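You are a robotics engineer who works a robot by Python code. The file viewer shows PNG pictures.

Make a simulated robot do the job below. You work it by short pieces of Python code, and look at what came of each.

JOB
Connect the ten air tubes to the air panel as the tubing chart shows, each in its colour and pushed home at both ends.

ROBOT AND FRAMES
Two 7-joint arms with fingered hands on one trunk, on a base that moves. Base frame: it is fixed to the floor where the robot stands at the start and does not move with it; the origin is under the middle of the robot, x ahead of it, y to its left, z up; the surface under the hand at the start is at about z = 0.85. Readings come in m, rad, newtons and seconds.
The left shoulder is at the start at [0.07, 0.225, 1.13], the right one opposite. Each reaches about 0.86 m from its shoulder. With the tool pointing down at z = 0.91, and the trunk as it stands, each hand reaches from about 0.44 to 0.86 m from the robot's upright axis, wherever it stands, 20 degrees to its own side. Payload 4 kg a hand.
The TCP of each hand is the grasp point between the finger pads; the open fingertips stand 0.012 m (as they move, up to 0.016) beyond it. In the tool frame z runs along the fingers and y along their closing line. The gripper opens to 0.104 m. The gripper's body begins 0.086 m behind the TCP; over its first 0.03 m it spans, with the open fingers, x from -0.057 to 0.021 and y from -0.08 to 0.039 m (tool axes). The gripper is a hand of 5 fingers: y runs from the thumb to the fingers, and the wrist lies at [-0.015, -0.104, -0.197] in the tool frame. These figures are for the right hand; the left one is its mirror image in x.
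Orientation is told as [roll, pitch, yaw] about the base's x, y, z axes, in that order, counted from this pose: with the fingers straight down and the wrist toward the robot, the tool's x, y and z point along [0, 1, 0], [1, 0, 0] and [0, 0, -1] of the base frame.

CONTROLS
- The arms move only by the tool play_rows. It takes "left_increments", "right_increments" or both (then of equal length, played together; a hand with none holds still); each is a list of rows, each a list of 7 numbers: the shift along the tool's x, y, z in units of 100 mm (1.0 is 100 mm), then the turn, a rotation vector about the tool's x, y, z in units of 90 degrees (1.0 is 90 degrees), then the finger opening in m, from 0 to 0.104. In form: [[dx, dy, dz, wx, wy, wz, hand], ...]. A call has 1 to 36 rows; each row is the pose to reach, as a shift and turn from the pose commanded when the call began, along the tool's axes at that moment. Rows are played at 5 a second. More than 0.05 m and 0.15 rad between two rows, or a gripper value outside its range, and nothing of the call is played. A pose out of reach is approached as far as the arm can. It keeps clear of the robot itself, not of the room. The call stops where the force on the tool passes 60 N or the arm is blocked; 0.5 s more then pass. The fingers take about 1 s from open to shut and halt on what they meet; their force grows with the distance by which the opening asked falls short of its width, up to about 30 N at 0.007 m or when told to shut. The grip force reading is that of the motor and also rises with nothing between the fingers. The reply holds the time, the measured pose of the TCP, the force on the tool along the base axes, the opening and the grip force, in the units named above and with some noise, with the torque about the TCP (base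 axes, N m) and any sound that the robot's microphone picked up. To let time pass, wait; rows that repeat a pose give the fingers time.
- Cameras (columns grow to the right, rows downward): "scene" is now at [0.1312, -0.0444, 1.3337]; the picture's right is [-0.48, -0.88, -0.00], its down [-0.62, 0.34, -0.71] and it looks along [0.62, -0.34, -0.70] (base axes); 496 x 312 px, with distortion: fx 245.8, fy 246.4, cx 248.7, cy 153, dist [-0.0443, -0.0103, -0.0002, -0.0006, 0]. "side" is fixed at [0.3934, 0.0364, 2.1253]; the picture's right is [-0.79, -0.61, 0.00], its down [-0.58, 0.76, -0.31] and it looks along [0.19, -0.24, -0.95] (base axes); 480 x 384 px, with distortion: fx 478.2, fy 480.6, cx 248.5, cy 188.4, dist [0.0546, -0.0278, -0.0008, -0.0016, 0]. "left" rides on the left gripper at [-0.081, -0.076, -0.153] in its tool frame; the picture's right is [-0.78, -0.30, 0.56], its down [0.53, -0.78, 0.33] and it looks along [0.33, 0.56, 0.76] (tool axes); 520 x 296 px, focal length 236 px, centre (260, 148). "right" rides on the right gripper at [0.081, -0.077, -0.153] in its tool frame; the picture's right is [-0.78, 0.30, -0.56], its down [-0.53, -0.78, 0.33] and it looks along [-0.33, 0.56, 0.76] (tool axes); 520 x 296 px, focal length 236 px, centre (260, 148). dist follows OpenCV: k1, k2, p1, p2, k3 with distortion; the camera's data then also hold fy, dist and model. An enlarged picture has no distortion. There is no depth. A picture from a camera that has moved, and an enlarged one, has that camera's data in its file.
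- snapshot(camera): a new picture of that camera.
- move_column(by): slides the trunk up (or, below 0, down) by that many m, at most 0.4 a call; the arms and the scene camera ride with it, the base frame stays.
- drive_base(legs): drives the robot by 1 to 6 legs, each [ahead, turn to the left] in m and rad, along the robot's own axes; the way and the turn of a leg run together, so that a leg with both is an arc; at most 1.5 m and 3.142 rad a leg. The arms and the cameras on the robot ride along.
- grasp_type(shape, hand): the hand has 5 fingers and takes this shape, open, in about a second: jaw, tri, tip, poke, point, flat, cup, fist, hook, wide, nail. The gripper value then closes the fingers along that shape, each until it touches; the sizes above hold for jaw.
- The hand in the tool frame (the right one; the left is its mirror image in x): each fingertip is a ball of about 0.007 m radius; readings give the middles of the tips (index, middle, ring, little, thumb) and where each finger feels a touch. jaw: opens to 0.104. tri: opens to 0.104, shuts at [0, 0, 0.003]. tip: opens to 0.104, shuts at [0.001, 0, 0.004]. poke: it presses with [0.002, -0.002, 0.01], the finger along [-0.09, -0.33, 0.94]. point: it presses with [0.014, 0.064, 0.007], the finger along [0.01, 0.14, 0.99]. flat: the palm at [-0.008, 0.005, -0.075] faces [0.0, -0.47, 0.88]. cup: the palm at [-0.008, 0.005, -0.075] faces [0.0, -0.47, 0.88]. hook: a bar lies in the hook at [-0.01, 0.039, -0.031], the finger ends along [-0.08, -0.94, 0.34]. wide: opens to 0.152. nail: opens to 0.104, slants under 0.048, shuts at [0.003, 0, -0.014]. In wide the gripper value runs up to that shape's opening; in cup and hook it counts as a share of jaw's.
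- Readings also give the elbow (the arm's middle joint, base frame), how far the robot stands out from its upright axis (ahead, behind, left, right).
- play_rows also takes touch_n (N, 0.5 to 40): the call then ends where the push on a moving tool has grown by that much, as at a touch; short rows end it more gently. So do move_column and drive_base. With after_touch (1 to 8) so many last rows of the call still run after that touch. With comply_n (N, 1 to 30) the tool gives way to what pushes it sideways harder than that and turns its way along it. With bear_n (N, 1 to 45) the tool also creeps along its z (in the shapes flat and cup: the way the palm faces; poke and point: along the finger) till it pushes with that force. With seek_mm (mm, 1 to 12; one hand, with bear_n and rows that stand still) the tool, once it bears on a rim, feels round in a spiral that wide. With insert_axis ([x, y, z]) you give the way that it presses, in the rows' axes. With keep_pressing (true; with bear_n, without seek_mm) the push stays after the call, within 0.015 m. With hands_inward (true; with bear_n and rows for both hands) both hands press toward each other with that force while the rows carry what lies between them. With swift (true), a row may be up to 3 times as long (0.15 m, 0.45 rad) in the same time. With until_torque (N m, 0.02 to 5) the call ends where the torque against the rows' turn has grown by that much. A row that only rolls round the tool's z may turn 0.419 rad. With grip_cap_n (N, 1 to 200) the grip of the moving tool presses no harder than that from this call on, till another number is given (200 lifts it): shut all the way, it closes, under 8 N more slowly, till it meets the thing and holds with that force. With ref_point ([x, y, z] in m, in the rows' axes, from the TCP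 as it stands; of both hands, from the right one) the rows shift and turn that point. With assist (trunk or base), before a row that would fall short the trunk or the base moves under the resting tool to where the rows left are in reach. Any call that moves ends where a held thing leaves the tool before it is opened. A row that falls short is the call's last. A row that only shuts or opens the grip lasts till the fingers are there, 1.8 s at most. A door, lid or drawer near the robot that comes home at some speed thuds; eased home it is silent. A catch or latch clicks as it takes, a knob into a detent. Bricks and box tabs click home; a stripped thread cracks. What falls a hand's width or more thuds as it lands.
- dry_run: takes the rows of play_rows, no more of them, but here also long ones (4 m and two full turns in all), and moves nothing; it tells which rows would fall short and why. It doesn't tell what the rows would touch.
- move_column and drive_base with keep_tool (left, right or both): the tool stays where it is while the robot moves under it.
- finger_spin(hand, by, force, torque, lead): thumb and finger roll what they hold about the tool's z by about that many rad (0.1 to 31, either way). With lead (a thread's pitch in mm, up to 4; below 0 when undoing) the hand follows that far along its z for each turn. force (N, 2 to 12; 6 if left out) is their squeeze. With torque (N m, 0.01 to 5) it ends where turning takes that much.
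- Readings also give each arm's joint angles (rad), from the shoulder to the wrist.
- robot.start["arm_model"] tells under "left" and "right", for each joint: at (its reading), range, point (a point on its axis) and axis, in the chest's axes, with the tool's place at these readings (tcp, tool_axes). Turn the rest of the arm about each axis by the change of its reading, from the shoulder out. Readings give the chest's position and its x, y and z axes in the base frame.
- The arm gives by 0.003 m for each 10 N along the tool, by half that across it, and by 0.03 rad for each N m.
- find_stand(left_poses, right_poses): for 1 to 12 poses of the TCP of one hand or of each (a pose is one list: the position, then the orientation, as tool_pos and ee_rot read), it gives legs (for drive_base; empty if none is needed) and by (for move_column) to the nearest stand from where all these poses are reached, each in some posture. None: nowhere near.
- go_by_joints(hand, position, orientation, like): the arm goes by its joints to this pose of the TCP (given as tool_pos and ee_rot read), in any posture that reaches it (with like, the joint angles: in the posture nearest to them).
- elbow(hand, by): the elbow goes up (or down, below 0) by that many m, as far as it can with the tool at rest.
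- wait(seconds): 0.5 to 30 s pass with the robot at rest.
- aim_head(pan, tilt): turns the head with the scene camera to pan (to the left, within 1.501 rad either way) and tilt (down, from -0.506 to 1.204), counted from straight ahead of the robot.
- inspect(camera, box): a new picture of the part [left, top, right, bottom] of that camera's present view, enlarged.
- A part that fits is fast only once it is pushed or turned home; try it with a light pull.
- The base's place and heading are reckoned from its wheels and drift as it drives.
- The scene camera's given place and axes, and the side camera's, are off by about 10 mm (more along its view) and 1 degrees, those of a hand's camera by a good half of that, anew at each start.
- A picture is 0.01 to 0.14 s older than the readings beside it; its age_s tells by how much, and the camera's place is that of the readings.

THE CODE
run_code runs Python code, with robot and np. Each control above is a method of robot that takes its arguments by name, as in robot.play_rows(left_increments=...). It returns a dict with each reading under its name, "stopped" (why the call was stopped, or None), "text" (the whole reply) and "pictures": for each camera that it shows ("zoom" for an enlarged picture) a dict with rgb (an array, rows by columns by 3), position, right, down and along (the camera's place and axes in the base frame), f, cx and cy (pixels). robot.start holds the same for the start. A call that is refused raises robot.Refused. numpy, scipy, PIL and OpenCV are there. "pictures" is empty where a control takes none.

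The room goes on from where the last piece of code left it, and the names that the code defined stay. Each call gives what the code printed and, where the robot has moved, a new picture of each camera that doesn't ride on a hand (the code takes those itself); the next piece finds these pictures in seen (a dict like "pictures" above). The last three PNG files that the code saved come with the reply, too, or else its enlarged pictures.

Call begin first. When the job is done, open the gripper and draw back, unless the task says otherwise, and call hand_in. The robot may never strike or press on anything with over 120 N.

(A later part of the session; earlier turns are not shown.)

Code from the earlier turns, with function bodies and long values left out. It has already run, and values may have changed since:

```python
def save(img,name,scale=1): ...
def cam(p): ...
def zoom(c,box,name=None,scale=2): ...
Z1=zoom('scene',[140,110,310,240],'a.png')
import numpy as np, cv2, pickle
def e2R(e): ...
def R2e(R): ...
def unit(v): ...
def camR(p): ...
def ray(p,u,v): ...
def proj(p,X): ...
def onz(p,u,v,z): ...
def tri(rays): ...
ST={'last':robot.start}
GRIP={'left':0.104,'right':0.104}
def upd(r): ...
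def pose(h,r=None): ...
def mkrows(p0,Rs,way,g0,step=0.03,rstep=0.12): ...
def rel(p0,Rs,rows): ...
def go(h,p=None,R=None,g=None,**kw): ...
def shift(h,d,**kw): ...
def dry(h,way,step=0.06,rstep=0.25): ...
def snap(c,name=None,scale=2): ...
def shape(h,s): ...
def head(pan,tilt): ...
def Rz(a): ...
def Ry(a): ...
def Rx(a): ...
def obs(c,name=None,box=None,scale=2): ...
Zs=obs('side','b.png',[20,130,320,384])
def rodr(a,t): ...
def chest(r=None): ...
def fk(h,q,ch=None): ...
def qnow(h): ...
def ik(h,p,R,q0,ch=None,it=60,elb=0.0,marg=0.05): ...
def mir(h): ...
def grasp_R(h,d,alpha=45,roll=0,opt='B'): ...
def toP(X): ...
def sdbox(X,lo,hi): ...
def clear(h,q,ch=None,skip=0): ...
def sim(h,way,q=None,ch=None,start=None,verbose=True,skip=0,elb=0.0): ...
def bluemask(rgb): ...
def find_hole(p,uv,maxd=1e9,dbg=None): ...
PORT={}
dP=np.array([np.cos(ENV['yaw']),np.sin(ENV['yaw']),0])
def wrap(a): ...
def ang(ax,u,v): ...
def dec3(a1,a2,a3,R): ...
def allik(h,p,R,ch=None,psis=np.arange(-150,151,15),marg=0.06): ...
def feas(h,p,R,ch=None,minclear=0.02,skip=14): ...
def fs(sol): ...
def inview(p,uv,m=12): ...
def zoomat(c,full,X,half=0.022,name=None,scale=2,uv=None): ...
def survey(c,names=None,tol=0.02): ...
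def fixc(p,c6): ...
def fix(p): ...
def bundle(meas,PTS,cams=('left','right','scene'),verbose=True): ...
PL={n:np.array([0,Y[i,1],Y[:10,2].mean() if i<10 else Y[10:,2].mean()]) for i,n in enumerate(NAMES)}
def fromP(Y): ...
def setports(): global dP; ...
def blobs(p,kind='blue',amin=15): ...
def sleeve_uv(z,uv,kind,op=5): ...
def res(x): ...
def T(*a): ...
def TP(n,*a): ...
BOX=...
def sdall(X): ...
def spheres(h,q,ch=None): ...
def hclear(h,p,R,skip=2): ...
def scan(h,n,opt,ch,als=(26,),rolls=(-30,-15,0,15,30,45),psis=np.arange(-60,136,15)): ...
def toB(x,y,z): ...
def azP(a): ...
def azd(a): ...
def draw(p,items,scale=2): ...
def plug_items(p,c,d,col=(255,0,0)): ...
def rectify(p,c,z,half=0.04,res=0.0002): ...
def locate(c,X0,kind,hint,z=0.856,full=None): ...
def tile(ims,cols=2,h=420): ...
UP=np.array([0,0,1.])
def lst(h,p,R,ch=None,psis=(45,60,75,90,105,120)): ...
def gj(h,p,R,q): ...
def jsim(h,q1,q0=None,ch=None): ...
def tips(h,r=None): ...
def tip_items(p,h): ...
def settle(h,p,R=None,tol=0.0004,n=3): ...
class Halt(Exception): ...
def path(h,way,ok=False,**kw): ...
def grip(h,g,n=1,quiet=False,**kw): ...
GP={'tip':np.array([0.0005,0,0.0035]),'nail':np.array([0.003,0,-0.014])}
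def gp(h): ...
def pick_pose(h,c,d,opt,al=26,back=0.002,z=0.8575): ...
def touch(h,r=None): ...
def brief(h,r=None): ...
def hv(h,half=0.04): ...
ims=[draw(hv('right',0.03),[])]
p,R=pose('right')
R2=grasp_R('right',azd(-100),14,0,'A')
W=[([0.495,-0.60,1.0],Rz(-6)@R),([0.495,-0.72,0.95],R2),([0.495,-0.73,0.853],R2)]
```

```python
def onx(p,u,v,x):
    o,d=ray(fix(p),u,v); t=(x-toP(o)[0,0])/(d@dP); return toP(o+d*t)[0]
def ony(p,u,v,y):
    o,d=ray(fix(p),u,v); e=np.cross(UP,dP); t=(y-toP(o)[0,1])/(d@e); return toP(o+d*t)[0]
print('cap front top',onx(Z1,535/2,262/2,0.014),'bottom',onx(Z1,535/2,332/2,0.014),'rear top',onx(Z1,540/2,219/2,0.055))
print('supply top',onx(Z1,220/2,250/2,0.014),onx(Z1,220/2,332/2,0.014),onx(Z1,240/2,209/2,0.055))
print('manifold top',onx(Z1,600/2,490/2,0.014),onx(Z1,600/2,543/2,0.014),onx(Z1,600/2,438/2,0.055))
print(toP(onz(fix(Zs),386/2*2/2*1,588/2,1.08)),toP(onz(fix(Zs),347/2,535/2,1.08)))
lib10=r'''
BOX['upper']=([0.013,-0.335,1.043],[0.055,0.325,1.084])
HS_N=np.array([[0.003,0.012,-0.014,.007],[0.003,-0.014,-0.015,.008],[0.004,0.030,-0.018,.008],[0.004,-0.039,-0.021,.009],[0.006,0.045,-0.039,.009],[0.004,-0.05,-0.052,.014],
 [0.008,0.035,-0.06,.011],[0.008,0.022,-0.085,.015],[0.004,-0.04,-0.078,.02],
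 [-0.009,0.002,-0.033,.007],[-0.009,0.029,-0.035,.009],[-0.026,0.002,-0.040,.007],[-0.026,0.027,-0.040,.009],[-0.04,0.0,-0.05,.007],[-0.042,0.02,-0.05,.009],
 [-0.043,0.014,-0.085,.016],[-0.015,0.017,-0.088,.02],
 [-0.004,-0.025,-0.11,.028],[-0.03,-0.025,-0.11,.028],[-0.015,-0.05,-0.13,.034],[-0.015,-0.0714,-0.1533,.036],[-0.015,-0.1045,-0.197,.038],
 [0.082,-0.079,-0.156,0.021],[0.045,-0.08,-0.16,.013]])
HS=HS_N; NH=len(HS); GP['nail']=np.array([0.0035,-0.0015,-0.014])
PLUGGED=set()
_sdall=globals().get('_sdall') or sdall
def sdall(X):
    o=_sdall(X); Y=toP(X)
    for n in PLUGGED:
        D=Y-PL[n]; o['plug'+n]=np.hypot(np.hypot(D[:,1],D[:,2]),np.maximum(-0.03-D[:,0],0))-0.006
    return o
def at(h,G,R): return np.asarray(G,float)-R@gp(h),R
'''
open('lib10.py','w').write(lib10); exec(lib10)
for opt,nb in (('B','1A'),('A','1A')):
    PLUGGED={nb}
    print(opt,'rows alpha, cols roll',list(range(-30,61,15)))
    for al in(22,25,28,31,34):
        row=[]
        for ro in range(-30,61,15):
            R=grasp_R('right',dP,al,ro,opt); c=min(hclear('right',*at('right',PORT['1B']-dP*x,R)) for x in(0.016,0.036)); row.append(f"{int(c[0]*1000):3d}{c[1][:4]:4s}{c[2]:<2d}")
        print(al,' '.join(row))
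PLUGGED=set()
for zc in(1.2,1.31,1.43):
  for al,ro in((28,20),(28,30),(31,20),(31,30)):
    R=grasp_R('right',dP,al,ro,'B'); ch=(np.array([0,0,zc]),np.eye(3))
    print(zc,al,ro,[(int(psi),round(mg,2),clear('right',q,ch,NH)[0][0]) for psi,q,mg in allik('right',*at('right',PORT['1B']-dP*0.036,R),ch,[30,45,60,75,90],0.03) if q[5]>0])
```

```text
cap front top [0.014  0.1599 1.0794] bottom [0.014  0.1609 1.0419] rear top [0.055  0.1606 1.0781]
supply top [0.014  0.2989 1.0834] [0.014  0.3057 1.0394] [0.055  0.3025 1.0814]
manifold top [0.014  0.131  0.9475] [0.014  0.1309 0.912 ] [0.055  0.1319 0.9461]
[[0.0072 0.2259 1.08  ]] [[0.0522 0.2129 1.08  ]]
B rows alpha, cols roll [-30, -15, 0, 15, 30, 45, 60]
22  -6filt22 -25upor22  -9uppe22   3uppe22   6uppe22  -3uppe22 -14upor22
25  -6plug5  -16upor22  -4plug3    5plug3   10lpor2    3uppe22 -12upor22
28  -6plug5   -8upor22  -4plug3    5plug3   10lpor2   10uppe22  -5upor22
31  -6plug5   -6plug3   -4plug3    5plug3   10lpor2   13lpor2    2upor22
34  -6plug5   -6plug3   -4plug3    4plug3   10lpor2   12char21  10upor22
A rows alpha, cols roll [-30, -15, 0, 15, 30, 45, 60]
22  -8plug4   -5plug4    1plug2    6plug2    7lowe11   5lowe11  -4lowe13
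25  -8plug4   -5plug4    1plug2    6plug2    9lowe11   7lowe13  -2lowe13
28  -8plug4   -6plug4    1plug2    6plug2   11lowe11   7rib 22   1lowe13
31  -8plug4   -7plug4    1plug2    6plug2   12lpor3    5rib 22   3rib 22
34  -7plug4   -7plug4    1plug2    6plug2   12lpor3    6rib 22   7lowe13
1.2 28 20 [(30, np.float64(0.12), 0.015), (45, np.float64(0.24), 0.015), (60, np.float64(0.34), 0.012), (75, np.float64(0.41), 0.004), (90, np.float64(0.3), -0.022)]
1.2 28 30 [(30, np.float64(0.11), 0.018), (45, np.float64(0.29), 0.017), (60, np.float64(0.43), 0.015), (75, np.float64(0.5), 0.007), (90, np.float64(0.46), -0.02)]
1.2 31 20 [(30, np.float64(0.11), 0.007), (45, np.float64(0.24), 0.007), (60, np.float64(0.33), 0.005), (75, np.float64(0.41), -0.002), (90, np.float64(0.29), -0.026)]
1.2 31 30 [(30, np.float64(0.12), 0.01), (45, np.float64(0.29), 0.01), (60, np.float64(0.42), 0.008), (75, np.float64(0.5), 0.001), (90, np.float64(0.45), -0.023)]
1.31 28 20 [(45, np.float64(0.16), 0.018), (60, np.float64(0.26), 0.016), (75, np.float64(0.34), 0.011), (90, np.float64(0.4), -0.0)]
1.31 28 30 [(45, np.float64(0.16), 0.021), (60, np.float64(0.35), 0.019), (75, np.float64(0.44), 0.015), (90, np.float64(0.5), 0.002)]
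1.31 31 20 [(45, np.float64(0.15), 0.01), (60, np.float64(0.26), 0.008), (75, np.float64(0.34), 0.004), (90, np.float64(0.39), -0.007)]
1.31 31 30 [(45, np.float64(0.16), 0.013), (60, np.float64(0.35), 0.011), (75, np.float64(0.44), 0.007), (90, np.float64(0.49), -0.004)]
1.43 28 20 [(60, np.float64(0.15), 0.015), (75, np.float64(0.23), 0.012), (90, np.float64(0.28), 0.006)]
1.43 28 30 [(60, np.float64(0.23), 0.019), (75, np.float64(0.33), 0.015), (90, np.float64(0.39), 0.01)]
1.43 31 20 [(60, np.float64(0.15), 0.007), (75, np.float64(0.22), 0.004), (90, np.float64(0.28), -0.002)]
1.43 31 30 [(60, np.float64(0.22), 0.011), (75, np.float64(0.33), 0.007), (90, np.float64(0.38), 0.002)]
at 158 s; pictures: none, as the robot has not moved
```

```python
cK,dK,p0=locate('side',np.array([0.548,-0.24,0.856]),'black',[0,1,0])
save(draw(p0,plug_items(p0,cK,dK)),'a.png')
for nm,c_,d_ in(('K2',cK,dK),('B1',np.array([0.382,-0.344,0.856]),azd(95))):
  pp,RR=pick_pose('right',c_,d_,'B',28); print(nm,hclear('right',pp,RR,4))
  for zc in(1.2,1.31,1.43):
    ch=(np.array([0,0,zc]),np.eye(3))
    for psi,q,mg in allik('right',pp,RR,ch,[45,60,75,90,105,120],0.0):
        if q[1]<1.6 and q[0]>-0.3 and q[5]>0: print('  ',zc,psi,q.round(2),round(mg,2),clear('right',q,ch,NH)[0])
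```

```text
side no sleeve
Traceback (most recent call last):
  File "code39", line 3, in <module>
    save(draw(p0,plug_items(p0,cK,dK)),'a.png')
                 ~~~~~~~~~~^^^^^^^^^^
TypeError: unsupported operand type(s) for -: 'NoneType' and 'float'
at 158 s; pictures: 408_zoom.png
```

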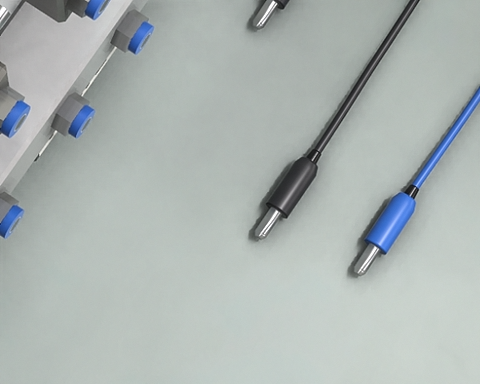

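```python
_blobs=blobs
def blobs(p,kind='blue'):
    if kind!='black': return _blobs(p,kind)
    a=cv2.GaussianBlur(p['rgb'].astype(np.float32),(0,0),1.5); v=a.mean(2); g=(a[...,1]-0.5*(a[...,0]+a[...,2]))/(v+5)
    tab=np.median(g[v>np.percentile(v,50)]); vt=np.percentile(v,70)
    return ((((g<tab-0.035)&(v<0.78*vt))|(v<0.33*vt))&(bluemask(a)<0.25)).astype(np.uint8)
cK,dK,p0=locate('side',np.array([0.548,-0.24,0.856]),'black',[0,1,0])
save(draw(p0,plug_items(p0,cK,dK)),'a.png')
for nm,c_,d_ in(('K2',cK,dK),('B1',np.array([0.382,-0.344,0.856]),azd(95))):
  pp,RR=pick_pose('right',c_,d_,'B',28); print(nm,hclear('right',pp,RR,6))
  for zc in(1.2,1.31,1.43):
    ch=(np.array([0,0,zc]),np.eye(3))
    for psi,q,mg in allik('right',pp,RR,ch,[45,60,75,90,105,120],0.0):
        if q[1]<1.6 and q[0]>-0.3 and q[5]>0: print('  ',zc,psi,q.round(2),round(mg,2),clear('right',q,ch,NH)[0])
```

```text
side sleeve [ 0.5313 -0.2575  0.856 ] az 93.0 size mm [10.6 27.7] panel [-0.0833 -0.1734  0.856 ]
K2 (0.008, 'table', 12)
   1.2 60 [ 1.68  1.08 -2.34  1.78 -2.22  0.13 -1.8 ] 0.22 (0.137, 'table', 24)
   1.2 75 [ 1.27  1.18 -1.8   1.78 -1.94  0.32 -2.25] 0.74 (0.133, 'table', 24)
   1.2 90 [ 0.77  1.16 -1.16  1.78 -1.93  0.52 -2.43] 0.57 (0.128, 'table', 24)
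   1.2 105 [ 0.42  1.04 -0.68  1.78 -1.98  0.71 -2.57] 0.43 (0.124, 'table', 24)
   1.2 120 [ 0.25  0.87 -0.37  1.78 -2.05  0.9  -2.69] 0.31 (0.097, 'table', 33)
   1.31 45 [ 1.45  0.86 -2.45  1.52  1.92  0.2   0.41] 0.12 (0.142, 'table', 24)
   1.31 60 [ 1.23  0.97 -2.08  1.52  2.81  0.05 -0.67] 0.06 (0.139, 'table', 24)
   1.31 75 [ 0.92  1.02 -1.62  1.52 -1.95  0.17 -2.39] 0.61 (0.136, 'table', 24)
   1.31 90 [ 0.6   0.99 -1.15  1.52 -1.89  0.34 -2.64] 0.36 (0.133, 'table', 24)
   1.31 105 [ 0.35  0.89 -0.76  1.52 -1.94  0.52 -2.79] 0.21 (0.129, 'table', 24)
   1.31 120 [ 0.21  0.75 -0.46  1.52 -2.02  0.69 -2.92] 0.08 (0.126, 'table', 24)
   1.43 45 [ 1.02  0.68 -2.22  1.05  1.33  0.29  0.93] 0.35 (0.143, 'table', 24)
   1.43 60 [ 0.88  0.74 -1.89  1.05  0.84  0.17  1.21] 0.67 (0.142, 'table', 24)
   1.43 75 [ 0.7   0.76 -1.55  1.05 -0.26  0.13  2.1 ] 0.91 (0.14, 'table', 24)
   1.43 90 [ 0.53  0.73 -1.2   1.05 -1.1   0.22  2.71] 0.29 (0.138, 'table', 24)
   1.43 105 [ 0.39  0.67 -0.88  1.05 -1.46  0.35  2.85] 0.15 (0.136, 'table', 24)
   1.43 120 [ 0.28  0.58 -0.59  1.05 -1.68  0.48  2.85] 0.15 (0.134, 'table', 24)
B1 (0.008, 'table', 12)
   1.31 45 [ 1.24  1.36 -2.27  1.77  1.18  0.19  0.7 ] 0.29 (0.142, 'table', 24)
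   1.31 60 [ 0.19  1.39 -1.06  1.77 -0.52  0.09  2.24] 0.75 (0.139, 'table', 24)
   1.43 45 [ 0.59  1.1  -1.74  1.34  0.89  0.31  0.91] 0.83 (0.144, 'table', 24)
   1.43 60 [ 0.25  1.08 -1.22  1.34  0.16  0.23  1.45] 1.18 (0.142, 'table', 24)
   1.43 75 [-0.01  1.   -0.79  1.34 -0.68  0.27  2.12] 0.88 (0.14, 'table', 24)
   1.43 90 [-0.17  0.87 -0.45  1.34 -1.17  0.41  2.42] 0.58 (0.137, 'table', 24)
   1.43 105 [-0.24  0.72 -0.19  1.34 -1.45  0.57  2.51] 0.49 (0.135, 'table', 24)
   1.43 120 [-0.25  0.56  0.03  1.34 -1.66  0.73  2.51] 0.49 (0.133, 'table', 24)
at 158 s; pictures: a.png
```

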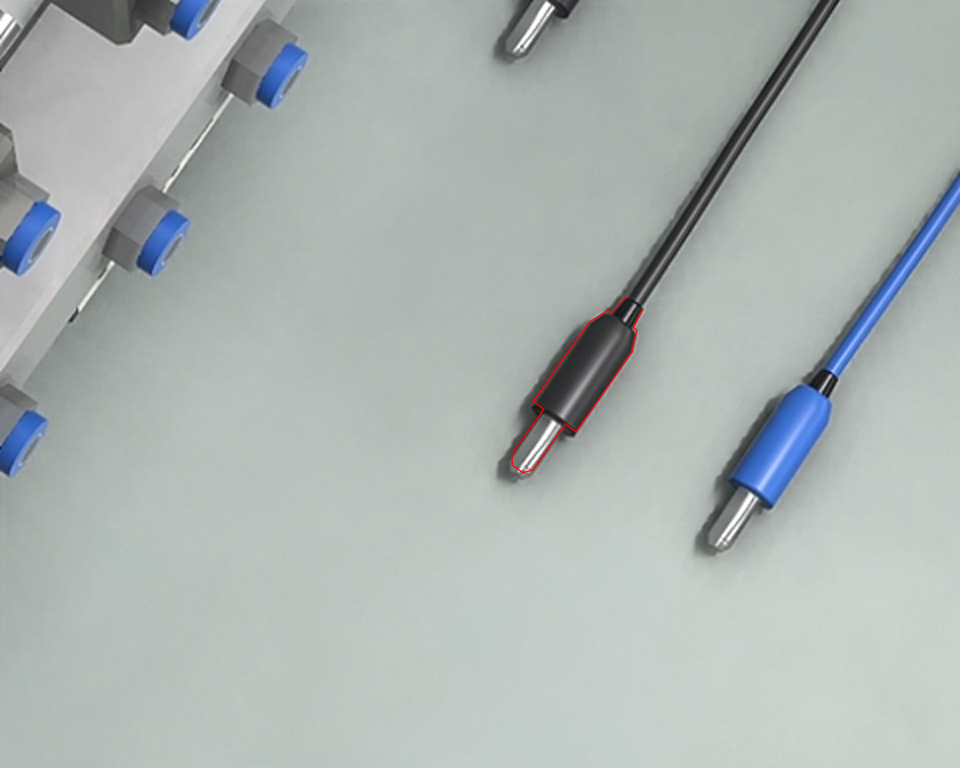

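```python
def sols(h,p,R,psis,ch=None,f=lambda q:True): return [(psi,q,mg) for psi,q,mg in allik(h,p,R,ch,psis,0.03) if f(q)]
pp,RR=pick_pose('right',cK,dK,'B',28)
p1=pp+[-0.01,-0.10,0.16]
for s in sols('right',p1,RR,[75,90,105,120]): print(s[0],s[1].round(2),round(s[2],2))
RI=grasp_R('right',dP,28,30,'B')
def route(q):
    W=[(pp+UP*0.03,RR),(pp,RR),(pp+UP*0.05,RR),at('right',toB(-0.07,-0.20,0.97),grasp_R('right',azP(45),28,15,'B')),at('right',toB(-0.04,-0.17,0.95),RI),
       at('right',toB(-0.04,-0.03,0.94),RI),at('right',PORT['1B']-dP*0.038,RI),at('right',PORT['1B']-dP*0.016,RI)]
    return sim('right',W,q=q,skip=6)
for s in sols('right',p1,RR,[90,105],f=lambda q:q[0]>0.3 and q[5]>0): print(s[0]); route(s[1])
```

```text
75 [ 1.46  1.39 -1.85  1.71  1.93 -0.45  0.13] 0.71
90 [ 0.54  1.33 -0.78  1.71  1.69 -0.65  0.23] 0.8
90 [ 0.54  1.33 -0.78  1.71 -1.45  0.65 -2.92] 0.09
105 [ 0.23  1.17 -0.3   1.71  1.51 -0.85  0.23] 0.8
105 [ 0.23  1.17 -0.3   1.71 -1.63  0.85 -2.91] 0.09
120 [ 0.16  0.98 -0.06  1.71  1.37 -1.05  0.2 ] 0.8
120 [ 0.16  0.98 -0.06  1.71 -1.77  1.05 -2.94] 0.06
90
  err 0.0000 (0.036, 'lports', 6) [ 0.49  1.01 -0.93  1.62 -1.95  0.49 -2.63] elbow [ 0.17 -0.49  1.14]
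  err 0.0000 (0.008, 'table', 12) [ 0.47  0.96 -0.95  1.53 -1.92  0.44 -2.7 ] elbow [ 0.17 -0.49  1.13]
  err 0.0000 (0.033, 'table', 12) [ 0.5   1.04 -0.91  1.66 -1.96  0.53 -2.59] elbow [ 0.17 -0.5   1.15]
  err 0.0000 (0.038, 'lports', 6) [ 0.49  0.98 -0.7   1.88 -2.44  1.14 -1.49] elbow [ 0.17 -0.49  1.14]
  err 0.0000 (0.047, 'upper', 22) [ 0.52  0.66 -0.64  1.77 -2.66  1.55 -0.76] elbow [ 0.22 -0.42  1.08]
  err 0.0002 (-0.044, 'chart', 27) [ 0.63  0.39 -0.87  1.72 -2.81  1.68 -0.54] elbow [ 0.26 -0.34  1.06]
  err 0.0002 (-0.045, 'chart', 28) [ 0.81  0.05 -1.16  1.44 -2.81  1.69 -0.28] elbow [ 0.31 -0.22  1.08]
  err 0.0000 (-0.044, 'chart', 30) [ 0.84  0.03 -1.15  1.34 -2.8   1.64 -0.31] elbow [ 0.32 -0.22  1.09]
at 158 s; pictures: none, as the robot has not moved
```

```python
lib11=r'''
def psi_of(h,q,ch=None):
    p,R,P,A=fk(h,q,ch); n=unit(P[5]-P[1]); up=unit(UP-n*n[2]); return float(np.degrees(ang(n,up,P[3]-P[1]))*mir(h))
def swivel(h,q,psi,ch=None):
    """self-motion from q to the elbow angle psi"""
    p,R=fk(h,q,ch)[:2]; a=psi_of(h,q,ch); q=np.array(q)
    for x in np.linspace(a,psi,max(2,int(abs(psi-a)/3)+2))[1:]:
        s=allik(h,p,R,ch,[x],0.02)
        if not s: break
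        b=min(s,key=lambda t:np.abs(t[1]-q).max())[1]
        if np.abs(b-q).max()>0.8: break
        q=b
    return q
def set_psi(h,psi):
    for i in range(2):
        q=qnow(h)
        if abs(psi_of(h,q)-psi)<4: break
        dz=fk(h,swivel(h,q,psi))[2][3,2]-fk(h,q)[2][3,2]
        if abs(dz)<0.01: break
        r=upd(robot.elbow(hand=h,by=float(dz)))
        if r['stopped']: print('elbow:',r['stopped']); break
    print('   psi %.0f'%psi_of(h,qnow(h)),qnow(h))
def plan(h,way,q=None,skip=6,verbose=True,ch=None):
    q=qnow(h) if q is None else q; worst=9; bad=0; last=None
    for w in way:
        if np.isscalar(w):
            q=swivel(h,q,w,ch); c=clear(h,q,ch,skip)[0]; e=0
        else:
            e,c,q=sim(h,[w],q,ch,start=last,verbose=False,skip=skip)[0]; last=(fk(h,q,ch)[0] if w[0] is None else np.asarray(w[0],float), fk(h,q,ch)[1] if w[1] is None else w[1])
        worst=min(worst,c[0]); bad=max(bad,e)
        if verbose: print('  err %.4f'%e,c,q.round(2),'psi %.0f'%psi_of(h,q,ch))
    return worst,bad,q
def run(h,way,minc=0.006,skip=6,step=0.02,rstep=0.09,hold=1,seg=0.12,**kw):
    for w in way:
        if np.isscalar(w): set_psi(h,w); continue
        p0,Rs=pose(h); sub=mkrows(p0,Rs,[w],GRIP[h],seg,0.6)
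        for i,s in enumerate(sub):
            e,c,q=sim(h,[s],verbose=False,skip=skip,start=pose(h))[0]; c0=clear(h,qnow(h),skip=skip)[0]
            if (c[0]<minc and c[0]<c0[0]-0.001) or e>0.004: raise Halt(f'model: err {e:.4f} clearance {c} q {q.round(2)}')
            path(h,[s],step=step,rstep=rstep,hold=hold if i==len(sub)-1 else 0,quiet=True,**kw)
            if np.linalg.norm(pose(h)[0]-s[0])>0.012: brief(h); raise Halt('fell short')
    brief(h); print('   q',qnow(h),'psi %.0f'%psi_of(h,qnow(h)),clear(h,qnow(h),skip=skip)[0])
'''
open('lib11.py','w').write(lib11); exec(lib11)
shape('right','tip'); grip('right',0.024,n=5,quiet=True)
run('right',[([0.50,-0.44,1.22],grasp_R('right',azd(75),10,0,'B'))])
p1=np.array([0.52,-0.38,1.15]); R1=grasp_R('right',azd(60),20,0,'B')
for s in sols('right',p1,R1,[90,100,110],f=lambda q:q[5]>0): print(s[0],s[1].round(2),round(s[2],2),jsim('right',s[1])[0])
print(jsim('right',s[1])[1])
```

```text
t=164.5 right p=[ 0.498  -0.4394  1.2176] e=[ 0.171  0.004 -0.261] F=[ 0.1 -0.7  0.6] gap=0.022 gf=0.0
   q [ 1.213  1.506 -0.869  1.892  1.393 -1.3    0.703] psi 103 (0.174, 'plate', 10)
90 [ 1.91  1.48 -1.86  2.07 -2.02  1.06 -1.79] 0.45 (0.114, 'plate', 4)
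100 [ 0.73  1.42 -0.59  2.07 -2.07  1.19 -1.87] 0.45 (0.114, 'plate', 4)
110 [ 0.46  1.28 -0.23  2.07 -2.13  1.33 -1.95] 0.45 (0.112, 'plate', 4)
[[ 0.4991 -0.4406  1.2196]
 [ 0.5894 -0.4869  1.3026]
 [ 0.617  -0.4511  1.4159]
 [ 0.5883 -0.3427  1.4612]
 [ 0.5473 -0.2469  1.3869]
 [ 0.5304 -0.2559  1.2459]
 [ 0.5201 -0.3801  1.15  ]]
at 165 s; pictures: scene, side
```

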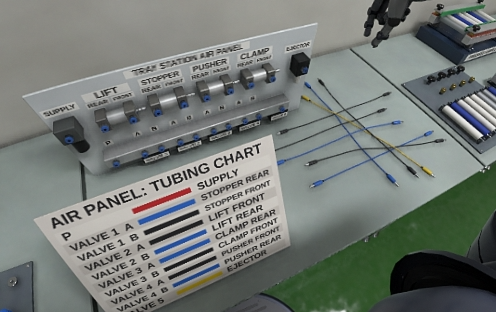

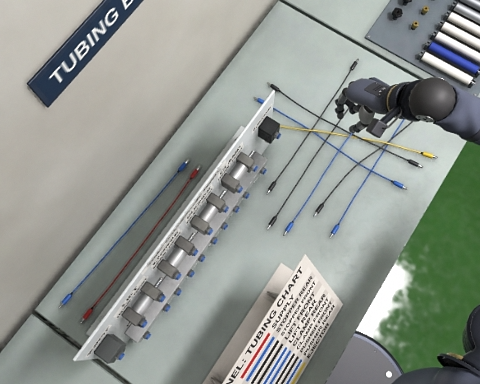

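```python
q=qnow('right').copy(); q[5]=-0.2; q[6]=1.1
pa,Ra=fk('right',q)[:2]; print(pa,jsim('right',q))
qf=q+np.array([0,0,0,0,-np.pi,0.4,-np.pi]); print(jsim('right',qf,q))
if jsim('right',q)[0][0]>0.06 and jsim('right',qf,q)[0][0]>0.06:
    gj('right',pa,Ra,q); gj('right',pa,Ra,qf)
```

```text
[ 0.5819 -0.3531  1.4308] ((0.154, 'plate', 2), array([[ 0.4991, -0.4406,  1.2196],
       [ 0.5296, -0.4233,  1.244 ],
       [ 0.5545, -0.4062,  1.2744],
       [ 0.5727, -0.3902,  1.3097],
       [ 0.5836, -0.3756,  1.3485],
       [ 0.5867, -0.3631,  1.3894],
       [ 0.5819, -0.3531,  1.4308]]))
((0.254, 'plate', 3), array([[ 0.5819, -0.3531,  1.4308],
       [ 0.5976, -0.3878,  1.4277],
       [ 0.6018, -0.4181,  1.4561],
       [ 0.5891, -0.4159,  1.4961],
       [ 0.571 , -0.3807,  1.5103],
       [ 0.5664, -0.3467,  1.4809],
       [ 0.582 , -0.3531,  1.4308]]))
t=167.6 right p=[ 0.5821 -0.3526  1.4309] e=[ 1.205 -0.649 -0.513] F=[ 0.4  0.4 -0.7] gap=0.022 gf=0.1
   q [-0.002  2.196 -0.161  1.885  1.772  0.48   1.206]
t=168.4 right p=[ 0.5822 -0.3529  1.4305] e=[ 1.203 -0.649 -0.513] F=[ 0.4 -0.5 -0.5] gap=0.022 gf=0.0
   q [ 0.014  2.138 -0.127  1.883  1.752  0.417  1.18 ]
at 168 s; pictures: scene, side
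```

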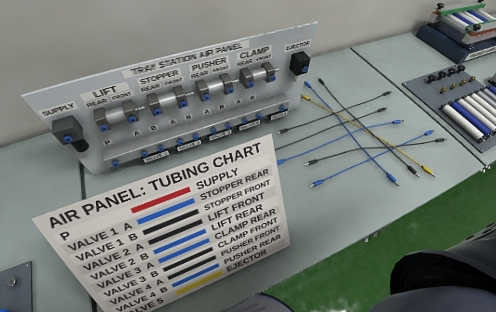

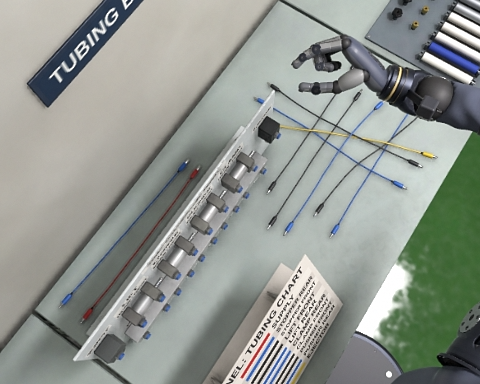

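```python
lib12=r'''
def jgo(h,qt,minc=0.04,chunk=0.9,iters=12,skip=0):
    """walk towards the joint target by rows; the robot keeps its own elbow"""
    qt=np.array(qt,float)
    for it in range(iters):
        q0=qnow(h); d=qt-q0; big=np.abs(d).max(); t1=min(1,chunk/big)
        n=max(2,int(np.ceil(max(np.abs(d[4:]).sum()+np.abs(d[:4]).sum()*1.5,0.1)*t1/0.11)))
        Q=[q0+d*t1*i/n for i in range(1,n+1)]; c=min(clear(h,q,skip=skip)[0] for q in Q)
        if c[0]<minc: raise Halt(f'jgo clearance {c}')
        path(h,[fk(h,q)[:2] for q in Q],quiet=True,step=0.045,rstep=0.14)
        if t1>=1: break
    print('   jgo ->',qnow(h),'psi %.0f'%psi_of(h,qnow(h)),pose(h)[0])
'''
open('lib12.py','w').write(lib12); exec(lib12)
q=qnow('right').copy(); q[4:]=[-1.9,0.6,-1.8]; print(jsim('right',q))
jgo('right',q)
```

```text
((0.154, 'plate', 2), array([[ 0.5828, -0.3537,  1.4317],
       [ 0.5708, -0.3377,  1.3789],
       [ 0.567 , -0.3496,  1.3402],
       [ 0.5646, -0.3646,  1.3167],
       [ 0.5573, -0.382 ,  1.2911],
       [ 0.5489, -0.4228,  1.2633],
       [ 0.55  , -0.4941,  1.263 ]]))
   jgo -> [-0.037  2.3   -0.215  1.88  -1.864  0.442 -1.7  ] psi 48 [ 0.55   -0.4934  1.2635]
at 188 s; pictures: scene, side
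```

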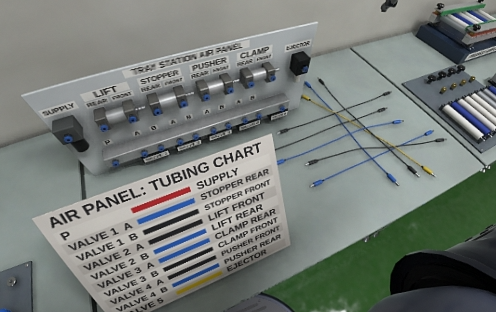

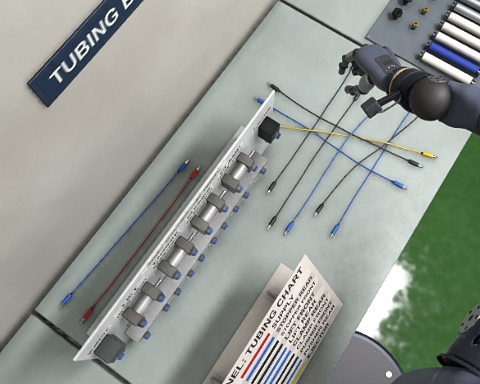

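```python
p1=np.array([0.52,-0.38,1.20]); R1=grasp_R('right',azd(60),20,0,'B')
s=sols('right',p1,R1,[108],f=lambda q:q[5]>0 and q[1]<1.57)[0]; print(s[1],jsim('right',s[1]))
gj('right',p1,R1,s[1]); print(psi_of('right',qnow('right')))
cB,dB,p0=locate('side',np.array([0.49,-0.265,0.856]),'blue',[0,1,0])
```

```text
[ 0.8433  1.3612 -0.5091  2.0364 -1.9922  1.37   -1.936 ] ((0.136, 'plate', 2), array([[ 0.5491, -0.4942,  1.2619],
       [ 0.5261, -0.5158,  1.2488],
       [ 0.5114, -0.5178,  1.2295],
       [ 0.5058, -0.5019,  1.2103],
       [ 0.5077, -0.471 ,  1.197 ],
       [ 0.5138, -0.429 ,  1.193 ],
       [ 0.5201, -0.3801,  1.2   ]]))
t=190.3 right p=[ 0.5199 -0.3799  1.1989] e=[ 0.353  0.001 -0.525] F=[0.1 0.9 0.3] gap=0.022 gf=0.0
   q [ 0.791  1.354 -0.459  2.04  -2.002  1.372 -1.939]
108.54951097612248
side sleeve [ 0.4854 -0.272   0.856 ] az 94.5 size mm [11.2 27.2] panel [-0.1301 -0.1848  0.856 ]
at 190 s; pictures: scene, side, 428_zoom.png
```

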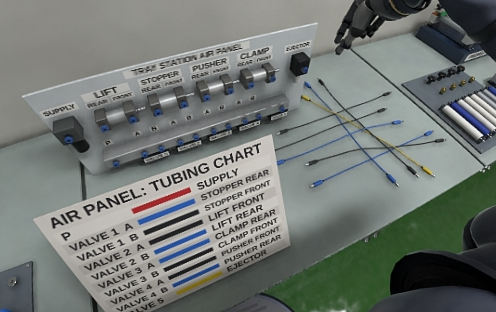

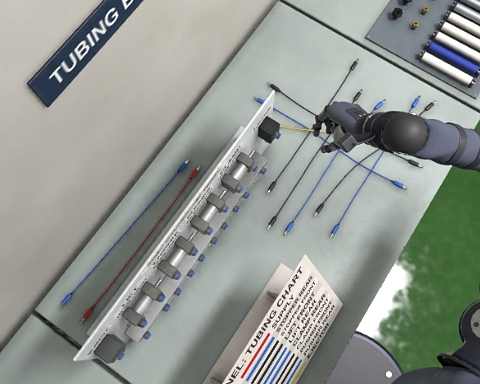

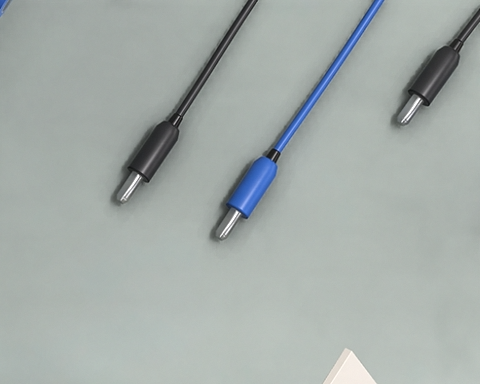

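```python
pp,RR=pick_pose('right',cK,azd(85),'B',20,z=0.860)
W=[(pp+[-0.01,-0.05,0.14],RR),(pp+UP*0.025,RR),(pp,RR),(pp+dP*0.026,RR),(pp+dP*0.02+UP*0.05,RR)]
w=plan('right',W,skip=9)
if w[0]>0.006 and w[1]<0.002:
    run('right',W[:2],skip=9); run('right',W[2:4],skip=9,step=0.005,touch_n=4); run('right',W[4:],skip=9)
    shape('right','nail'); grip('right',0.024,n=6,quiet=True)
    c2,d2,p2=locate('right',cK+dP*0.02,'black',[0,1,0])
    c3,d3,p3=locate('side',cK+dP*0.02,'black',[0,1,0])
    save(tile([draw(p2,plug_items(p2,c2,d2)),draw(p3,plug_items(p3,c2,d2))],2,500),'a.png')
```

```text
err 0.0000 (0.065, 'uports', 10) [ 0.46  1.23 -0.66  1.94 -2.12  0.82 -2.29] psi 98
  err 0.0000 (0.05, 'lports', 10) [ 0.37  0.96 -0.76  1.76 -2.44  0.72 -2.23] psi 106
  err 0.0000 (0.033, 'table', 12) [ 0.36  0.93 -0.78  1.7  -2.46  0.67 -2.24] psi 106
  err 0.0000 (0.028, 'lports', 16) [ 0.43  0.87 -0.8   1.61 -2.41  0.68 -2.3 ] psi 108
  err 0.0000 (0.027, 'lports', 10) [ 0.46  0.95 -0.77  1.75 -2.38  0.78 -2.26] psi 108
t=196.4 right p=[ 0.5296 -0.2606  0.8889] e=[ 0.35  -0.002 -0.085] F=[-0.6 -0.6  0.1] gap=0.022 gf=0.0
   q [ 0.403  0.979 -0.806  1.765 -2.433  0.703 -2.203] psi 104 (0.05, 'lports', 10)
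t=199.3 right p=[ 0.5565 -0.2587  0.8633] e=[ 0.35   0.    -0.085] F=[-1.   0.8  2. ] gap=0.022 gf=0.0
   right_touch: [-, -, -, -, [-0.0056, -0.0229, 0.0122]]
   q [ 0.459  0.89  -0.848  1.607 -2.405  0.658 -2.283] psi 106 (0.028, 'lports', 16)
t=200.3 right p=[ 0.552  -0.2599  0.9124] e=[ 0.35  -0.002 -0.083] F=[ 0.5  0.2 -0.5] gap=0.0213 gf=0.0
   q [ 0.49   0.967 -0.819  1.745 -2.372  0.757 -2.238] psi 105 (0.029, 'lports', 10)
right sleeve [ 0.5503 -0.2531  0.856 ] az 84.3 size mm [11.2 24.2] panel [-0.0641 -0.1703  0.856 ]
side sleeve [ 0.549  -0.2569  0.856 ] az 86.3 size mm [10.7 27.4] panel [-0.0656 -0.174   0.856 ]
at 204 s; pictures: scene, side, a.png
```

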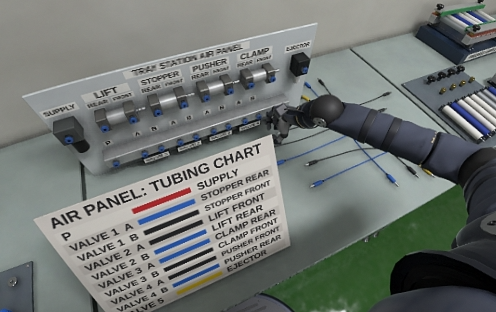

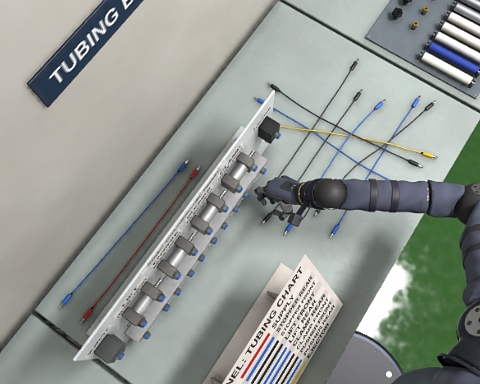

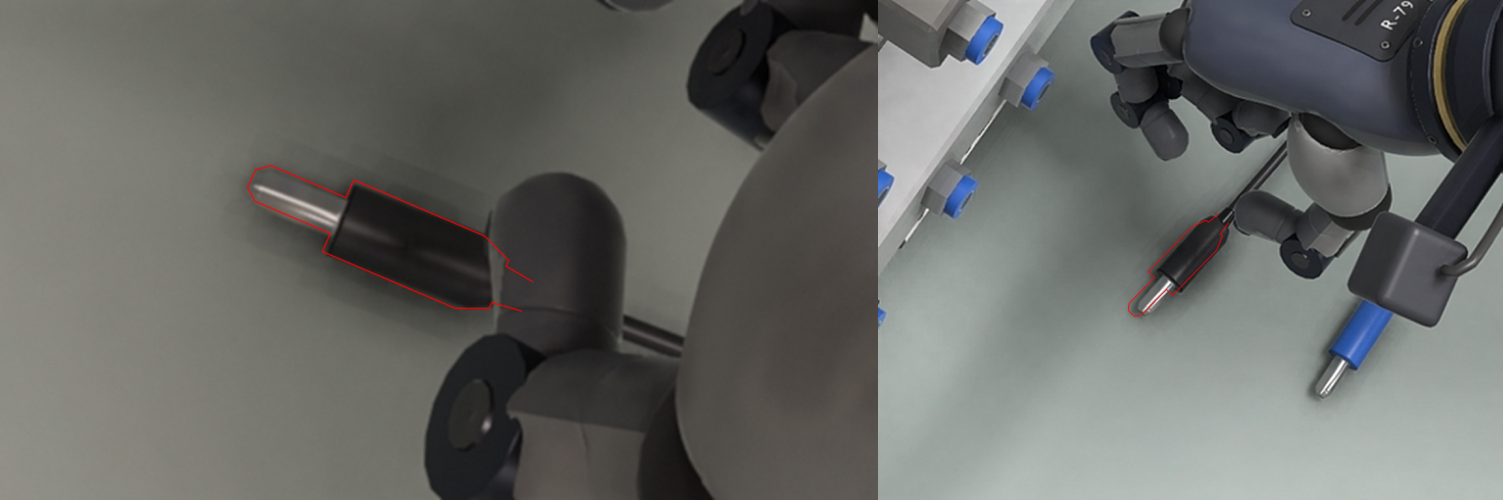

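```python
lib13=r'''
def down_and_close(h,pp,RR,cap=10):
    run(h,[(pp+UP*0.02,RR)],skip=15); go(h,pp+UP*0.007,RR,hold=2,quiet=True)
    r=go(h,pp-UP*0.007,RR,step=0.001,touch_n=2.0)
    print('   grip point',pose(h)[0]+pose(h)[1]@gp(h),'wanted',pp+RR@gp(h)); i0=draw(hv(h,0.03),[])
    ax=[float(x) for x in pose(h)[1].T@(-UP)]
    grip(h,0.0,n=10,grip_cap_n=6,bear_n=3,insert_axis=ax)
    grip(h,0.0,n=5,grip_cap_n=cap,quiet=True); i1=draw(hv(h,0.03),[])
    shift(h,UP*0.016,step=0.004,hold=3); i2=draw(hv(h,0.03),[])
    return [i0,i1,i2]
'''
open('lib13.py','w').write(lib13); exec(lib13)
pp,RR=pick_pose('right',c3+[0,0.0005,0],azd(85.5),'B',28)
w=plan('right',[(pp+UP*0.02,RR),(pp,RR)],skip=2)
ims=down_and_close('right',pp,RR)
save(tile(ims,2,450),'a.png')
```

```text
err 0.0001 (0.012, 'lports', 4) [ 0.44  0.93 -0.86  1.58 -2.2   0.51 -2.38] psi 102
  err 0.0000 (0.003, 'table', 2) [ 0.43  0.9  -0.88  1.52 -2.19  0.47 -2.41] psi 102
t=205.1 right p=[ 0.5496 -0.255   0.8629] e=[ 0.483  0.004 -0.082] F=[-0.6 -0.2 -0.9] gap=0.024 gf=0.1
   q [ 0.436  0.927 -0.86   1.583 -2.217  0.518 -2.363] psi 103 (0.036, 'lports', 16)
t=208.3 right p=[ 0.5514 -0.2539  0.8444] e=[ 0.49   0.002 -0.083] F=[-0.5  0.5  1.2] gap=0.024 gf=0.0
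   right_touch: [-, -, -, -, [-0.0019, -0.0213, -0.0064]]
   stopped in row 10 (right hand): the force on the tool changed by as much as was asked; the commanded pose now lies on the row's line, as far along as the tool got
   grip point [ 0.5496 -0.2573  0.8584] wanted [ 0.5489 -0.2584  0.8575]
t=211.5 right p=[ 0.5528 -0.255   0.8443] e=[ 0.492  0.    -0.083] F=[-0.4  0.   1.4] gap=0.007 gf=6.5
   right_touch: [[0.0029, 0.0049, -0.012], -, -, -, [0.0023, -0.0076, -0.0138]]
t=214.1 right p=[ 0.5515 -0.2547  0.8576] e=[ 0.492  0.    -0.081] F=[ 0.4 -0.4 -0.3] gap=0.0056 gf=5.0
   right_touch: [[0.0047, 0.004, -0.0125], -, -, -, [0.0024, -0.0075, -0.0131]]
at 214 s; pictures: scene, side, a.png
```

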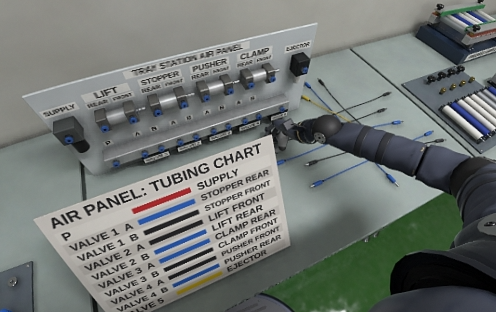

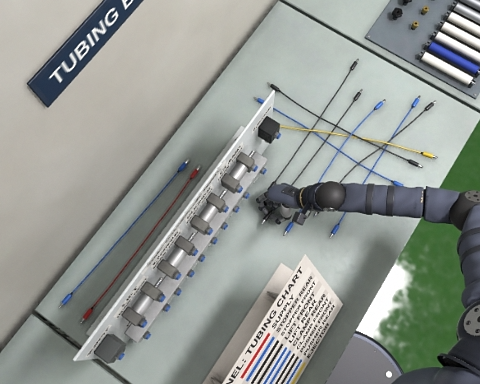

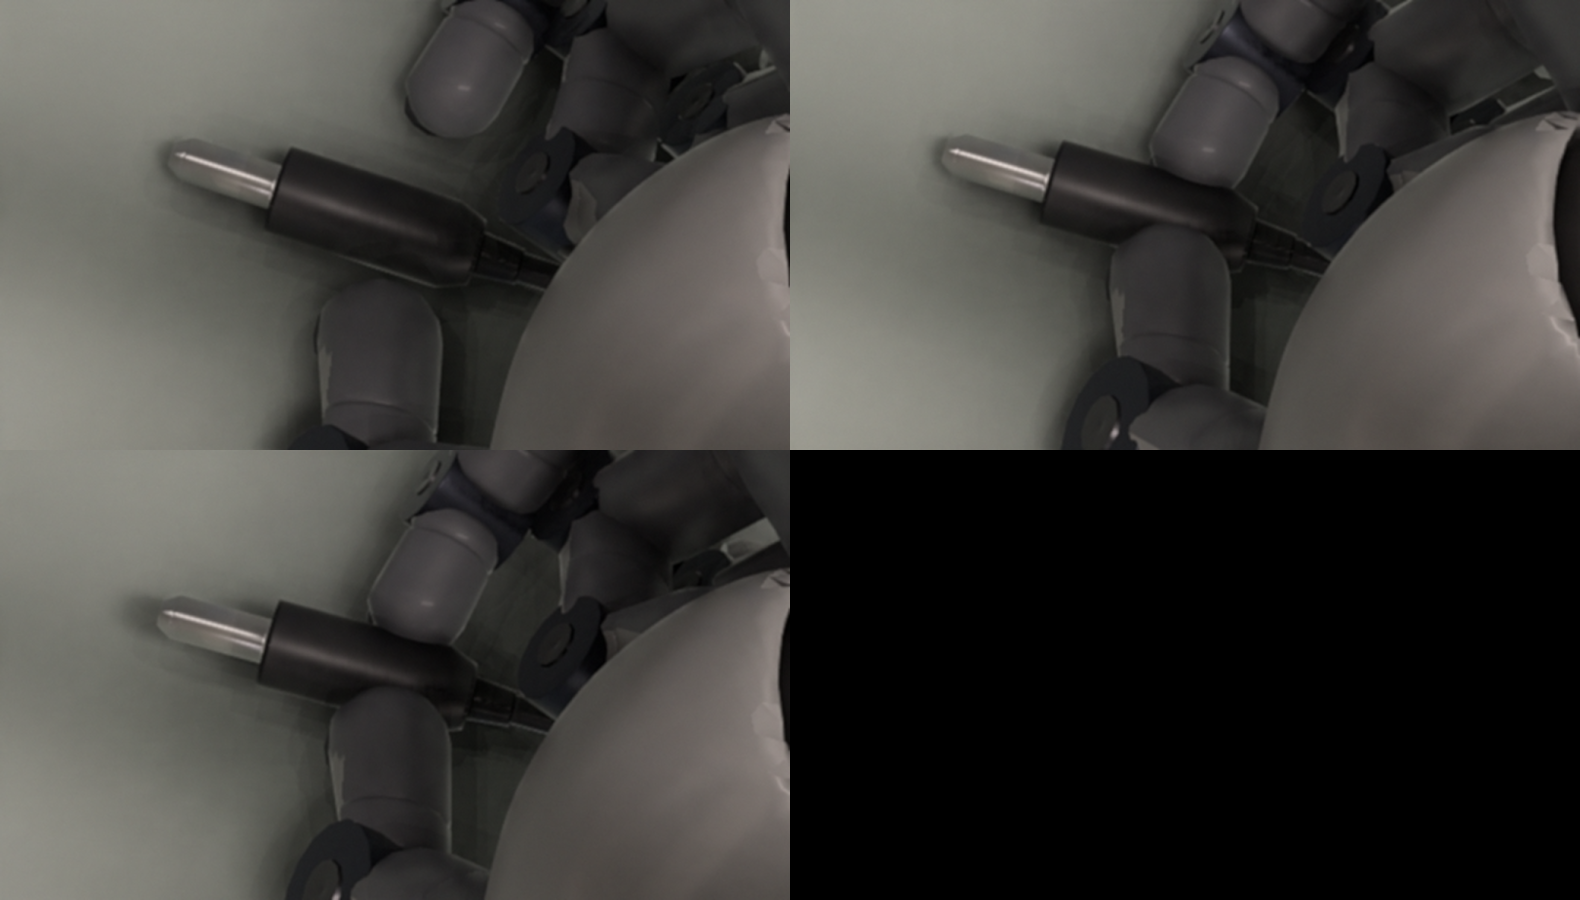

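```python
grip('right',0.0,n=6,grip_cap_n=10)
RI=grasp_R('right',dP,28,30,'B')
W1=[at('right',toB(-0.085,-0.175,0.90),RR),85,at('right',toB(-0.075,-0.16,0.95),grasp_R('right',azP(50),28,12,'B')),70,at('right',toB(-0.042,-0.15,0.95),RI),60]
W2=[at('right',toB(-0.040,-0.06,0.945),RI),55,at('right',toB(-0.040,0.04,0.94),RI),55,at('right',PORT['1B']-dP*0.040,RI),at('right',PORT['1B']-dP*0.018,RI)]
plan('right',W1+W2,skip=2)
```

```text
t=215.4 right p=[ 0.5514 -0.2547  0.8575] e=[ 0.492  0.    -0.081] F=[ 0.7 -0.4  0. ] gap=0.0056 gf=4.6
   right_touch: [[0.0041, 0.0038, -0.0135], -, -, -, [0.0027, -0.0078, -0.0123]]
  err 0.0000 (0.025, 'lports', 4) [ 0.4   1.   -0.83  1.7  -2.25  0.54 -2.29] psi 101
  err 0.0000 (0.031, 'lports', 4) [ 0.75  1.1  -1.32  1.7  -2.36  0.38 -1.97] psi 85
  err 0.0001 (0.03, 'lports', 4) [ 0.7   1.01 -1.09  1.9  -2.54  1.01 -1.32] psi 100
  err 0.0000 (0.039, 'lports', 4) [ 1.49  1.01 -2.08  1.9  -2.55  0.76 -0.86] psi 70
  err 0.0000 (0.035, 'lports', 2) [ 1.38  0.83 -1.87  1.78 -2.26  1.12 -0.16] psi 78
  err 0.0000 (0.035, 'lports', 2) [ 1.68  0.71 -2.29  1.77 -2.16  0.92  0.02] psi 60
  err 0.0000 (0.019, 'chart', 24) [ 1.62  0.5  -2.22  1.74 -2.15  1.03  0.17] psi 62
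  err 0.0000 (0.021, 'chart', 24) [ 1.7   0.43 -2.34  1.74 -2.1   0.94  0.24] psi 55
  err 0.0000 (0.02, 'chart', 24) [ 1.63  0.19 -2.25  1.63 -2.03  1.04  0.32] psi 58
  err 0.0000 (0.02, 'chart', 24) [ 1.66  0.16 -2.3   1.63 -2.    1.    0.34] psi 55
  err 0.0000 (0.017, 'chart', 25) [ 1.59 -0.05 -2.23  1.43 -1.92  1.07  0.34] psi 58
  err 0.0000 (0.012, 'lports', 2) [ 1.57 -0.06 -2.23  1.34 -1.89  1.05  0.25] psi 58
at 215 s; pictures: scene, side
```

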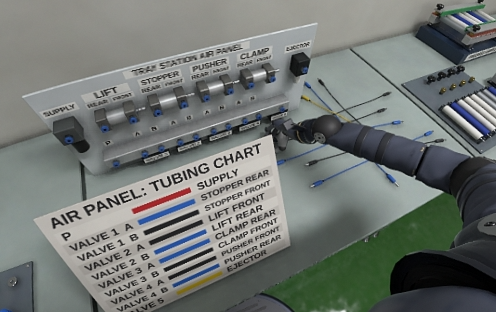

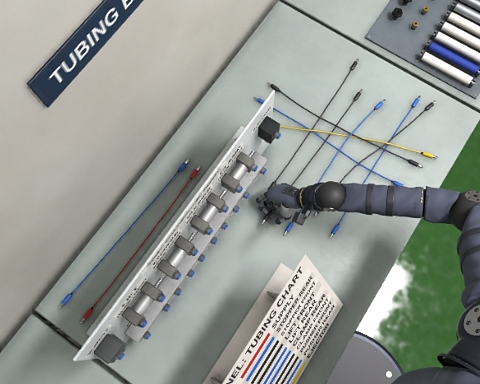

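```python
grip('right',0.0,n=8,grip_cap_n=11)
grip('right',0.0005,n=8,grip_cap_n=12)
print(ST['last']['text'])
save(draw(hv('right',0.03),[]),'a.png')
```

```text
t=217.3 right p=[ 0.5514 -0.2547  0.8575] e=[ 0.492  0.    -0.081] F=[-0.4  0.6  0. ] gap=0.0061 gf=4.5
   right_touch: [[0.0033, 0.0034, -0.013], -, -, -, [0.0026, -0.0069, -0.0148]]
t=219.0 right p=[ 0.5514 -0.2547  0.8575] e=[ 0.492  0.    -0.081] F=[-1.2  1.1 -0.6] gap=0.0061 gf=5.8
   right_touch: [[0.0042, 0.0038, -0.013], -, -, -, [0.0024, -0.0066, -0.0139]]
time: 219.0
left_tool_pos: [0.449, 0.4477, 1.3793]
left_ee_rot: [0.001, -0.1, -0.2]
left_ft_force: [0.6, 0.0, -0.6]
left_mean force: [-0.01, 0.04, -0.29]
left_ft_torque: [0.0, 0.0, 0.01]
left_finger_gap: 0.0218
left_grasp_force: 0.1
left_shape: tip
left_fingertips: [[-0.0004, 0.0158, 0.0025], [0.0093, -0.0028, -0.0465], [0.0248, -0.0071, -0.0555], [0.0366, -0.0089, -0.0622], [-0.0003, -0.0186, 0.0026]]
left_joint angles: [1.977, 1.435, -1.159, 1.712, -1.471, 1.627, -3.014]
left_elbow: [0.1255, 0.5475, 1.3435]
right_tool_pos: [0.5514, -0.2547, 0.8575]
right_ee_rot: [0.492, 0.0, -0.081]
right_ft_force: [-1.2, 1.1, -0.6]
right_mean force: [-0.03, -0.27, -0.22]
right_ft_torque: [-0.01, 0.02, -0.01]
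right_finger_gap: 0.0061
right_grasp_force: 5.8
right_shape: nail
right_fingertips: [[0.0039, 0.0095, -0.0142], [-0.0079, -0.0024, -0.0571], [-0.0251, -0.0053, -0.0653], [-0.037, -0.0048, -0.0698], [0.0027, -0.0136, -0.0151]]
right_touch: [[0.0042, 0.0038, -0.013], -, -, -, [0.0024, -0.0066, -0.0139]]
right_joint angles: [0.438, 0.92, -0.869, 1.564, -2.204, 0.497, -2.377]
right_elbow: [0.1729, -0.4796, 1.1232]
right joints allow a turn about the tool's z of: [2.967, -0.175]
trunk travel left (down, up): [-0.805, 0.135]
robot x, y, heading: [-0.0007, -0.0024, -0.001]
stands out: [0.604, 0.27, 0.611, 0.556]
chest position: [-0.0005, -0.0001, 1.3089]
chest axes: [[1.0, 0.0, -0.0001], [0.0, 1.0, 0.0], [0.0001, 0.0, 1.0]]
head pan, tilt: [-0.351, 0.948]
at 219 s; pictures: scene, side, a.png
```

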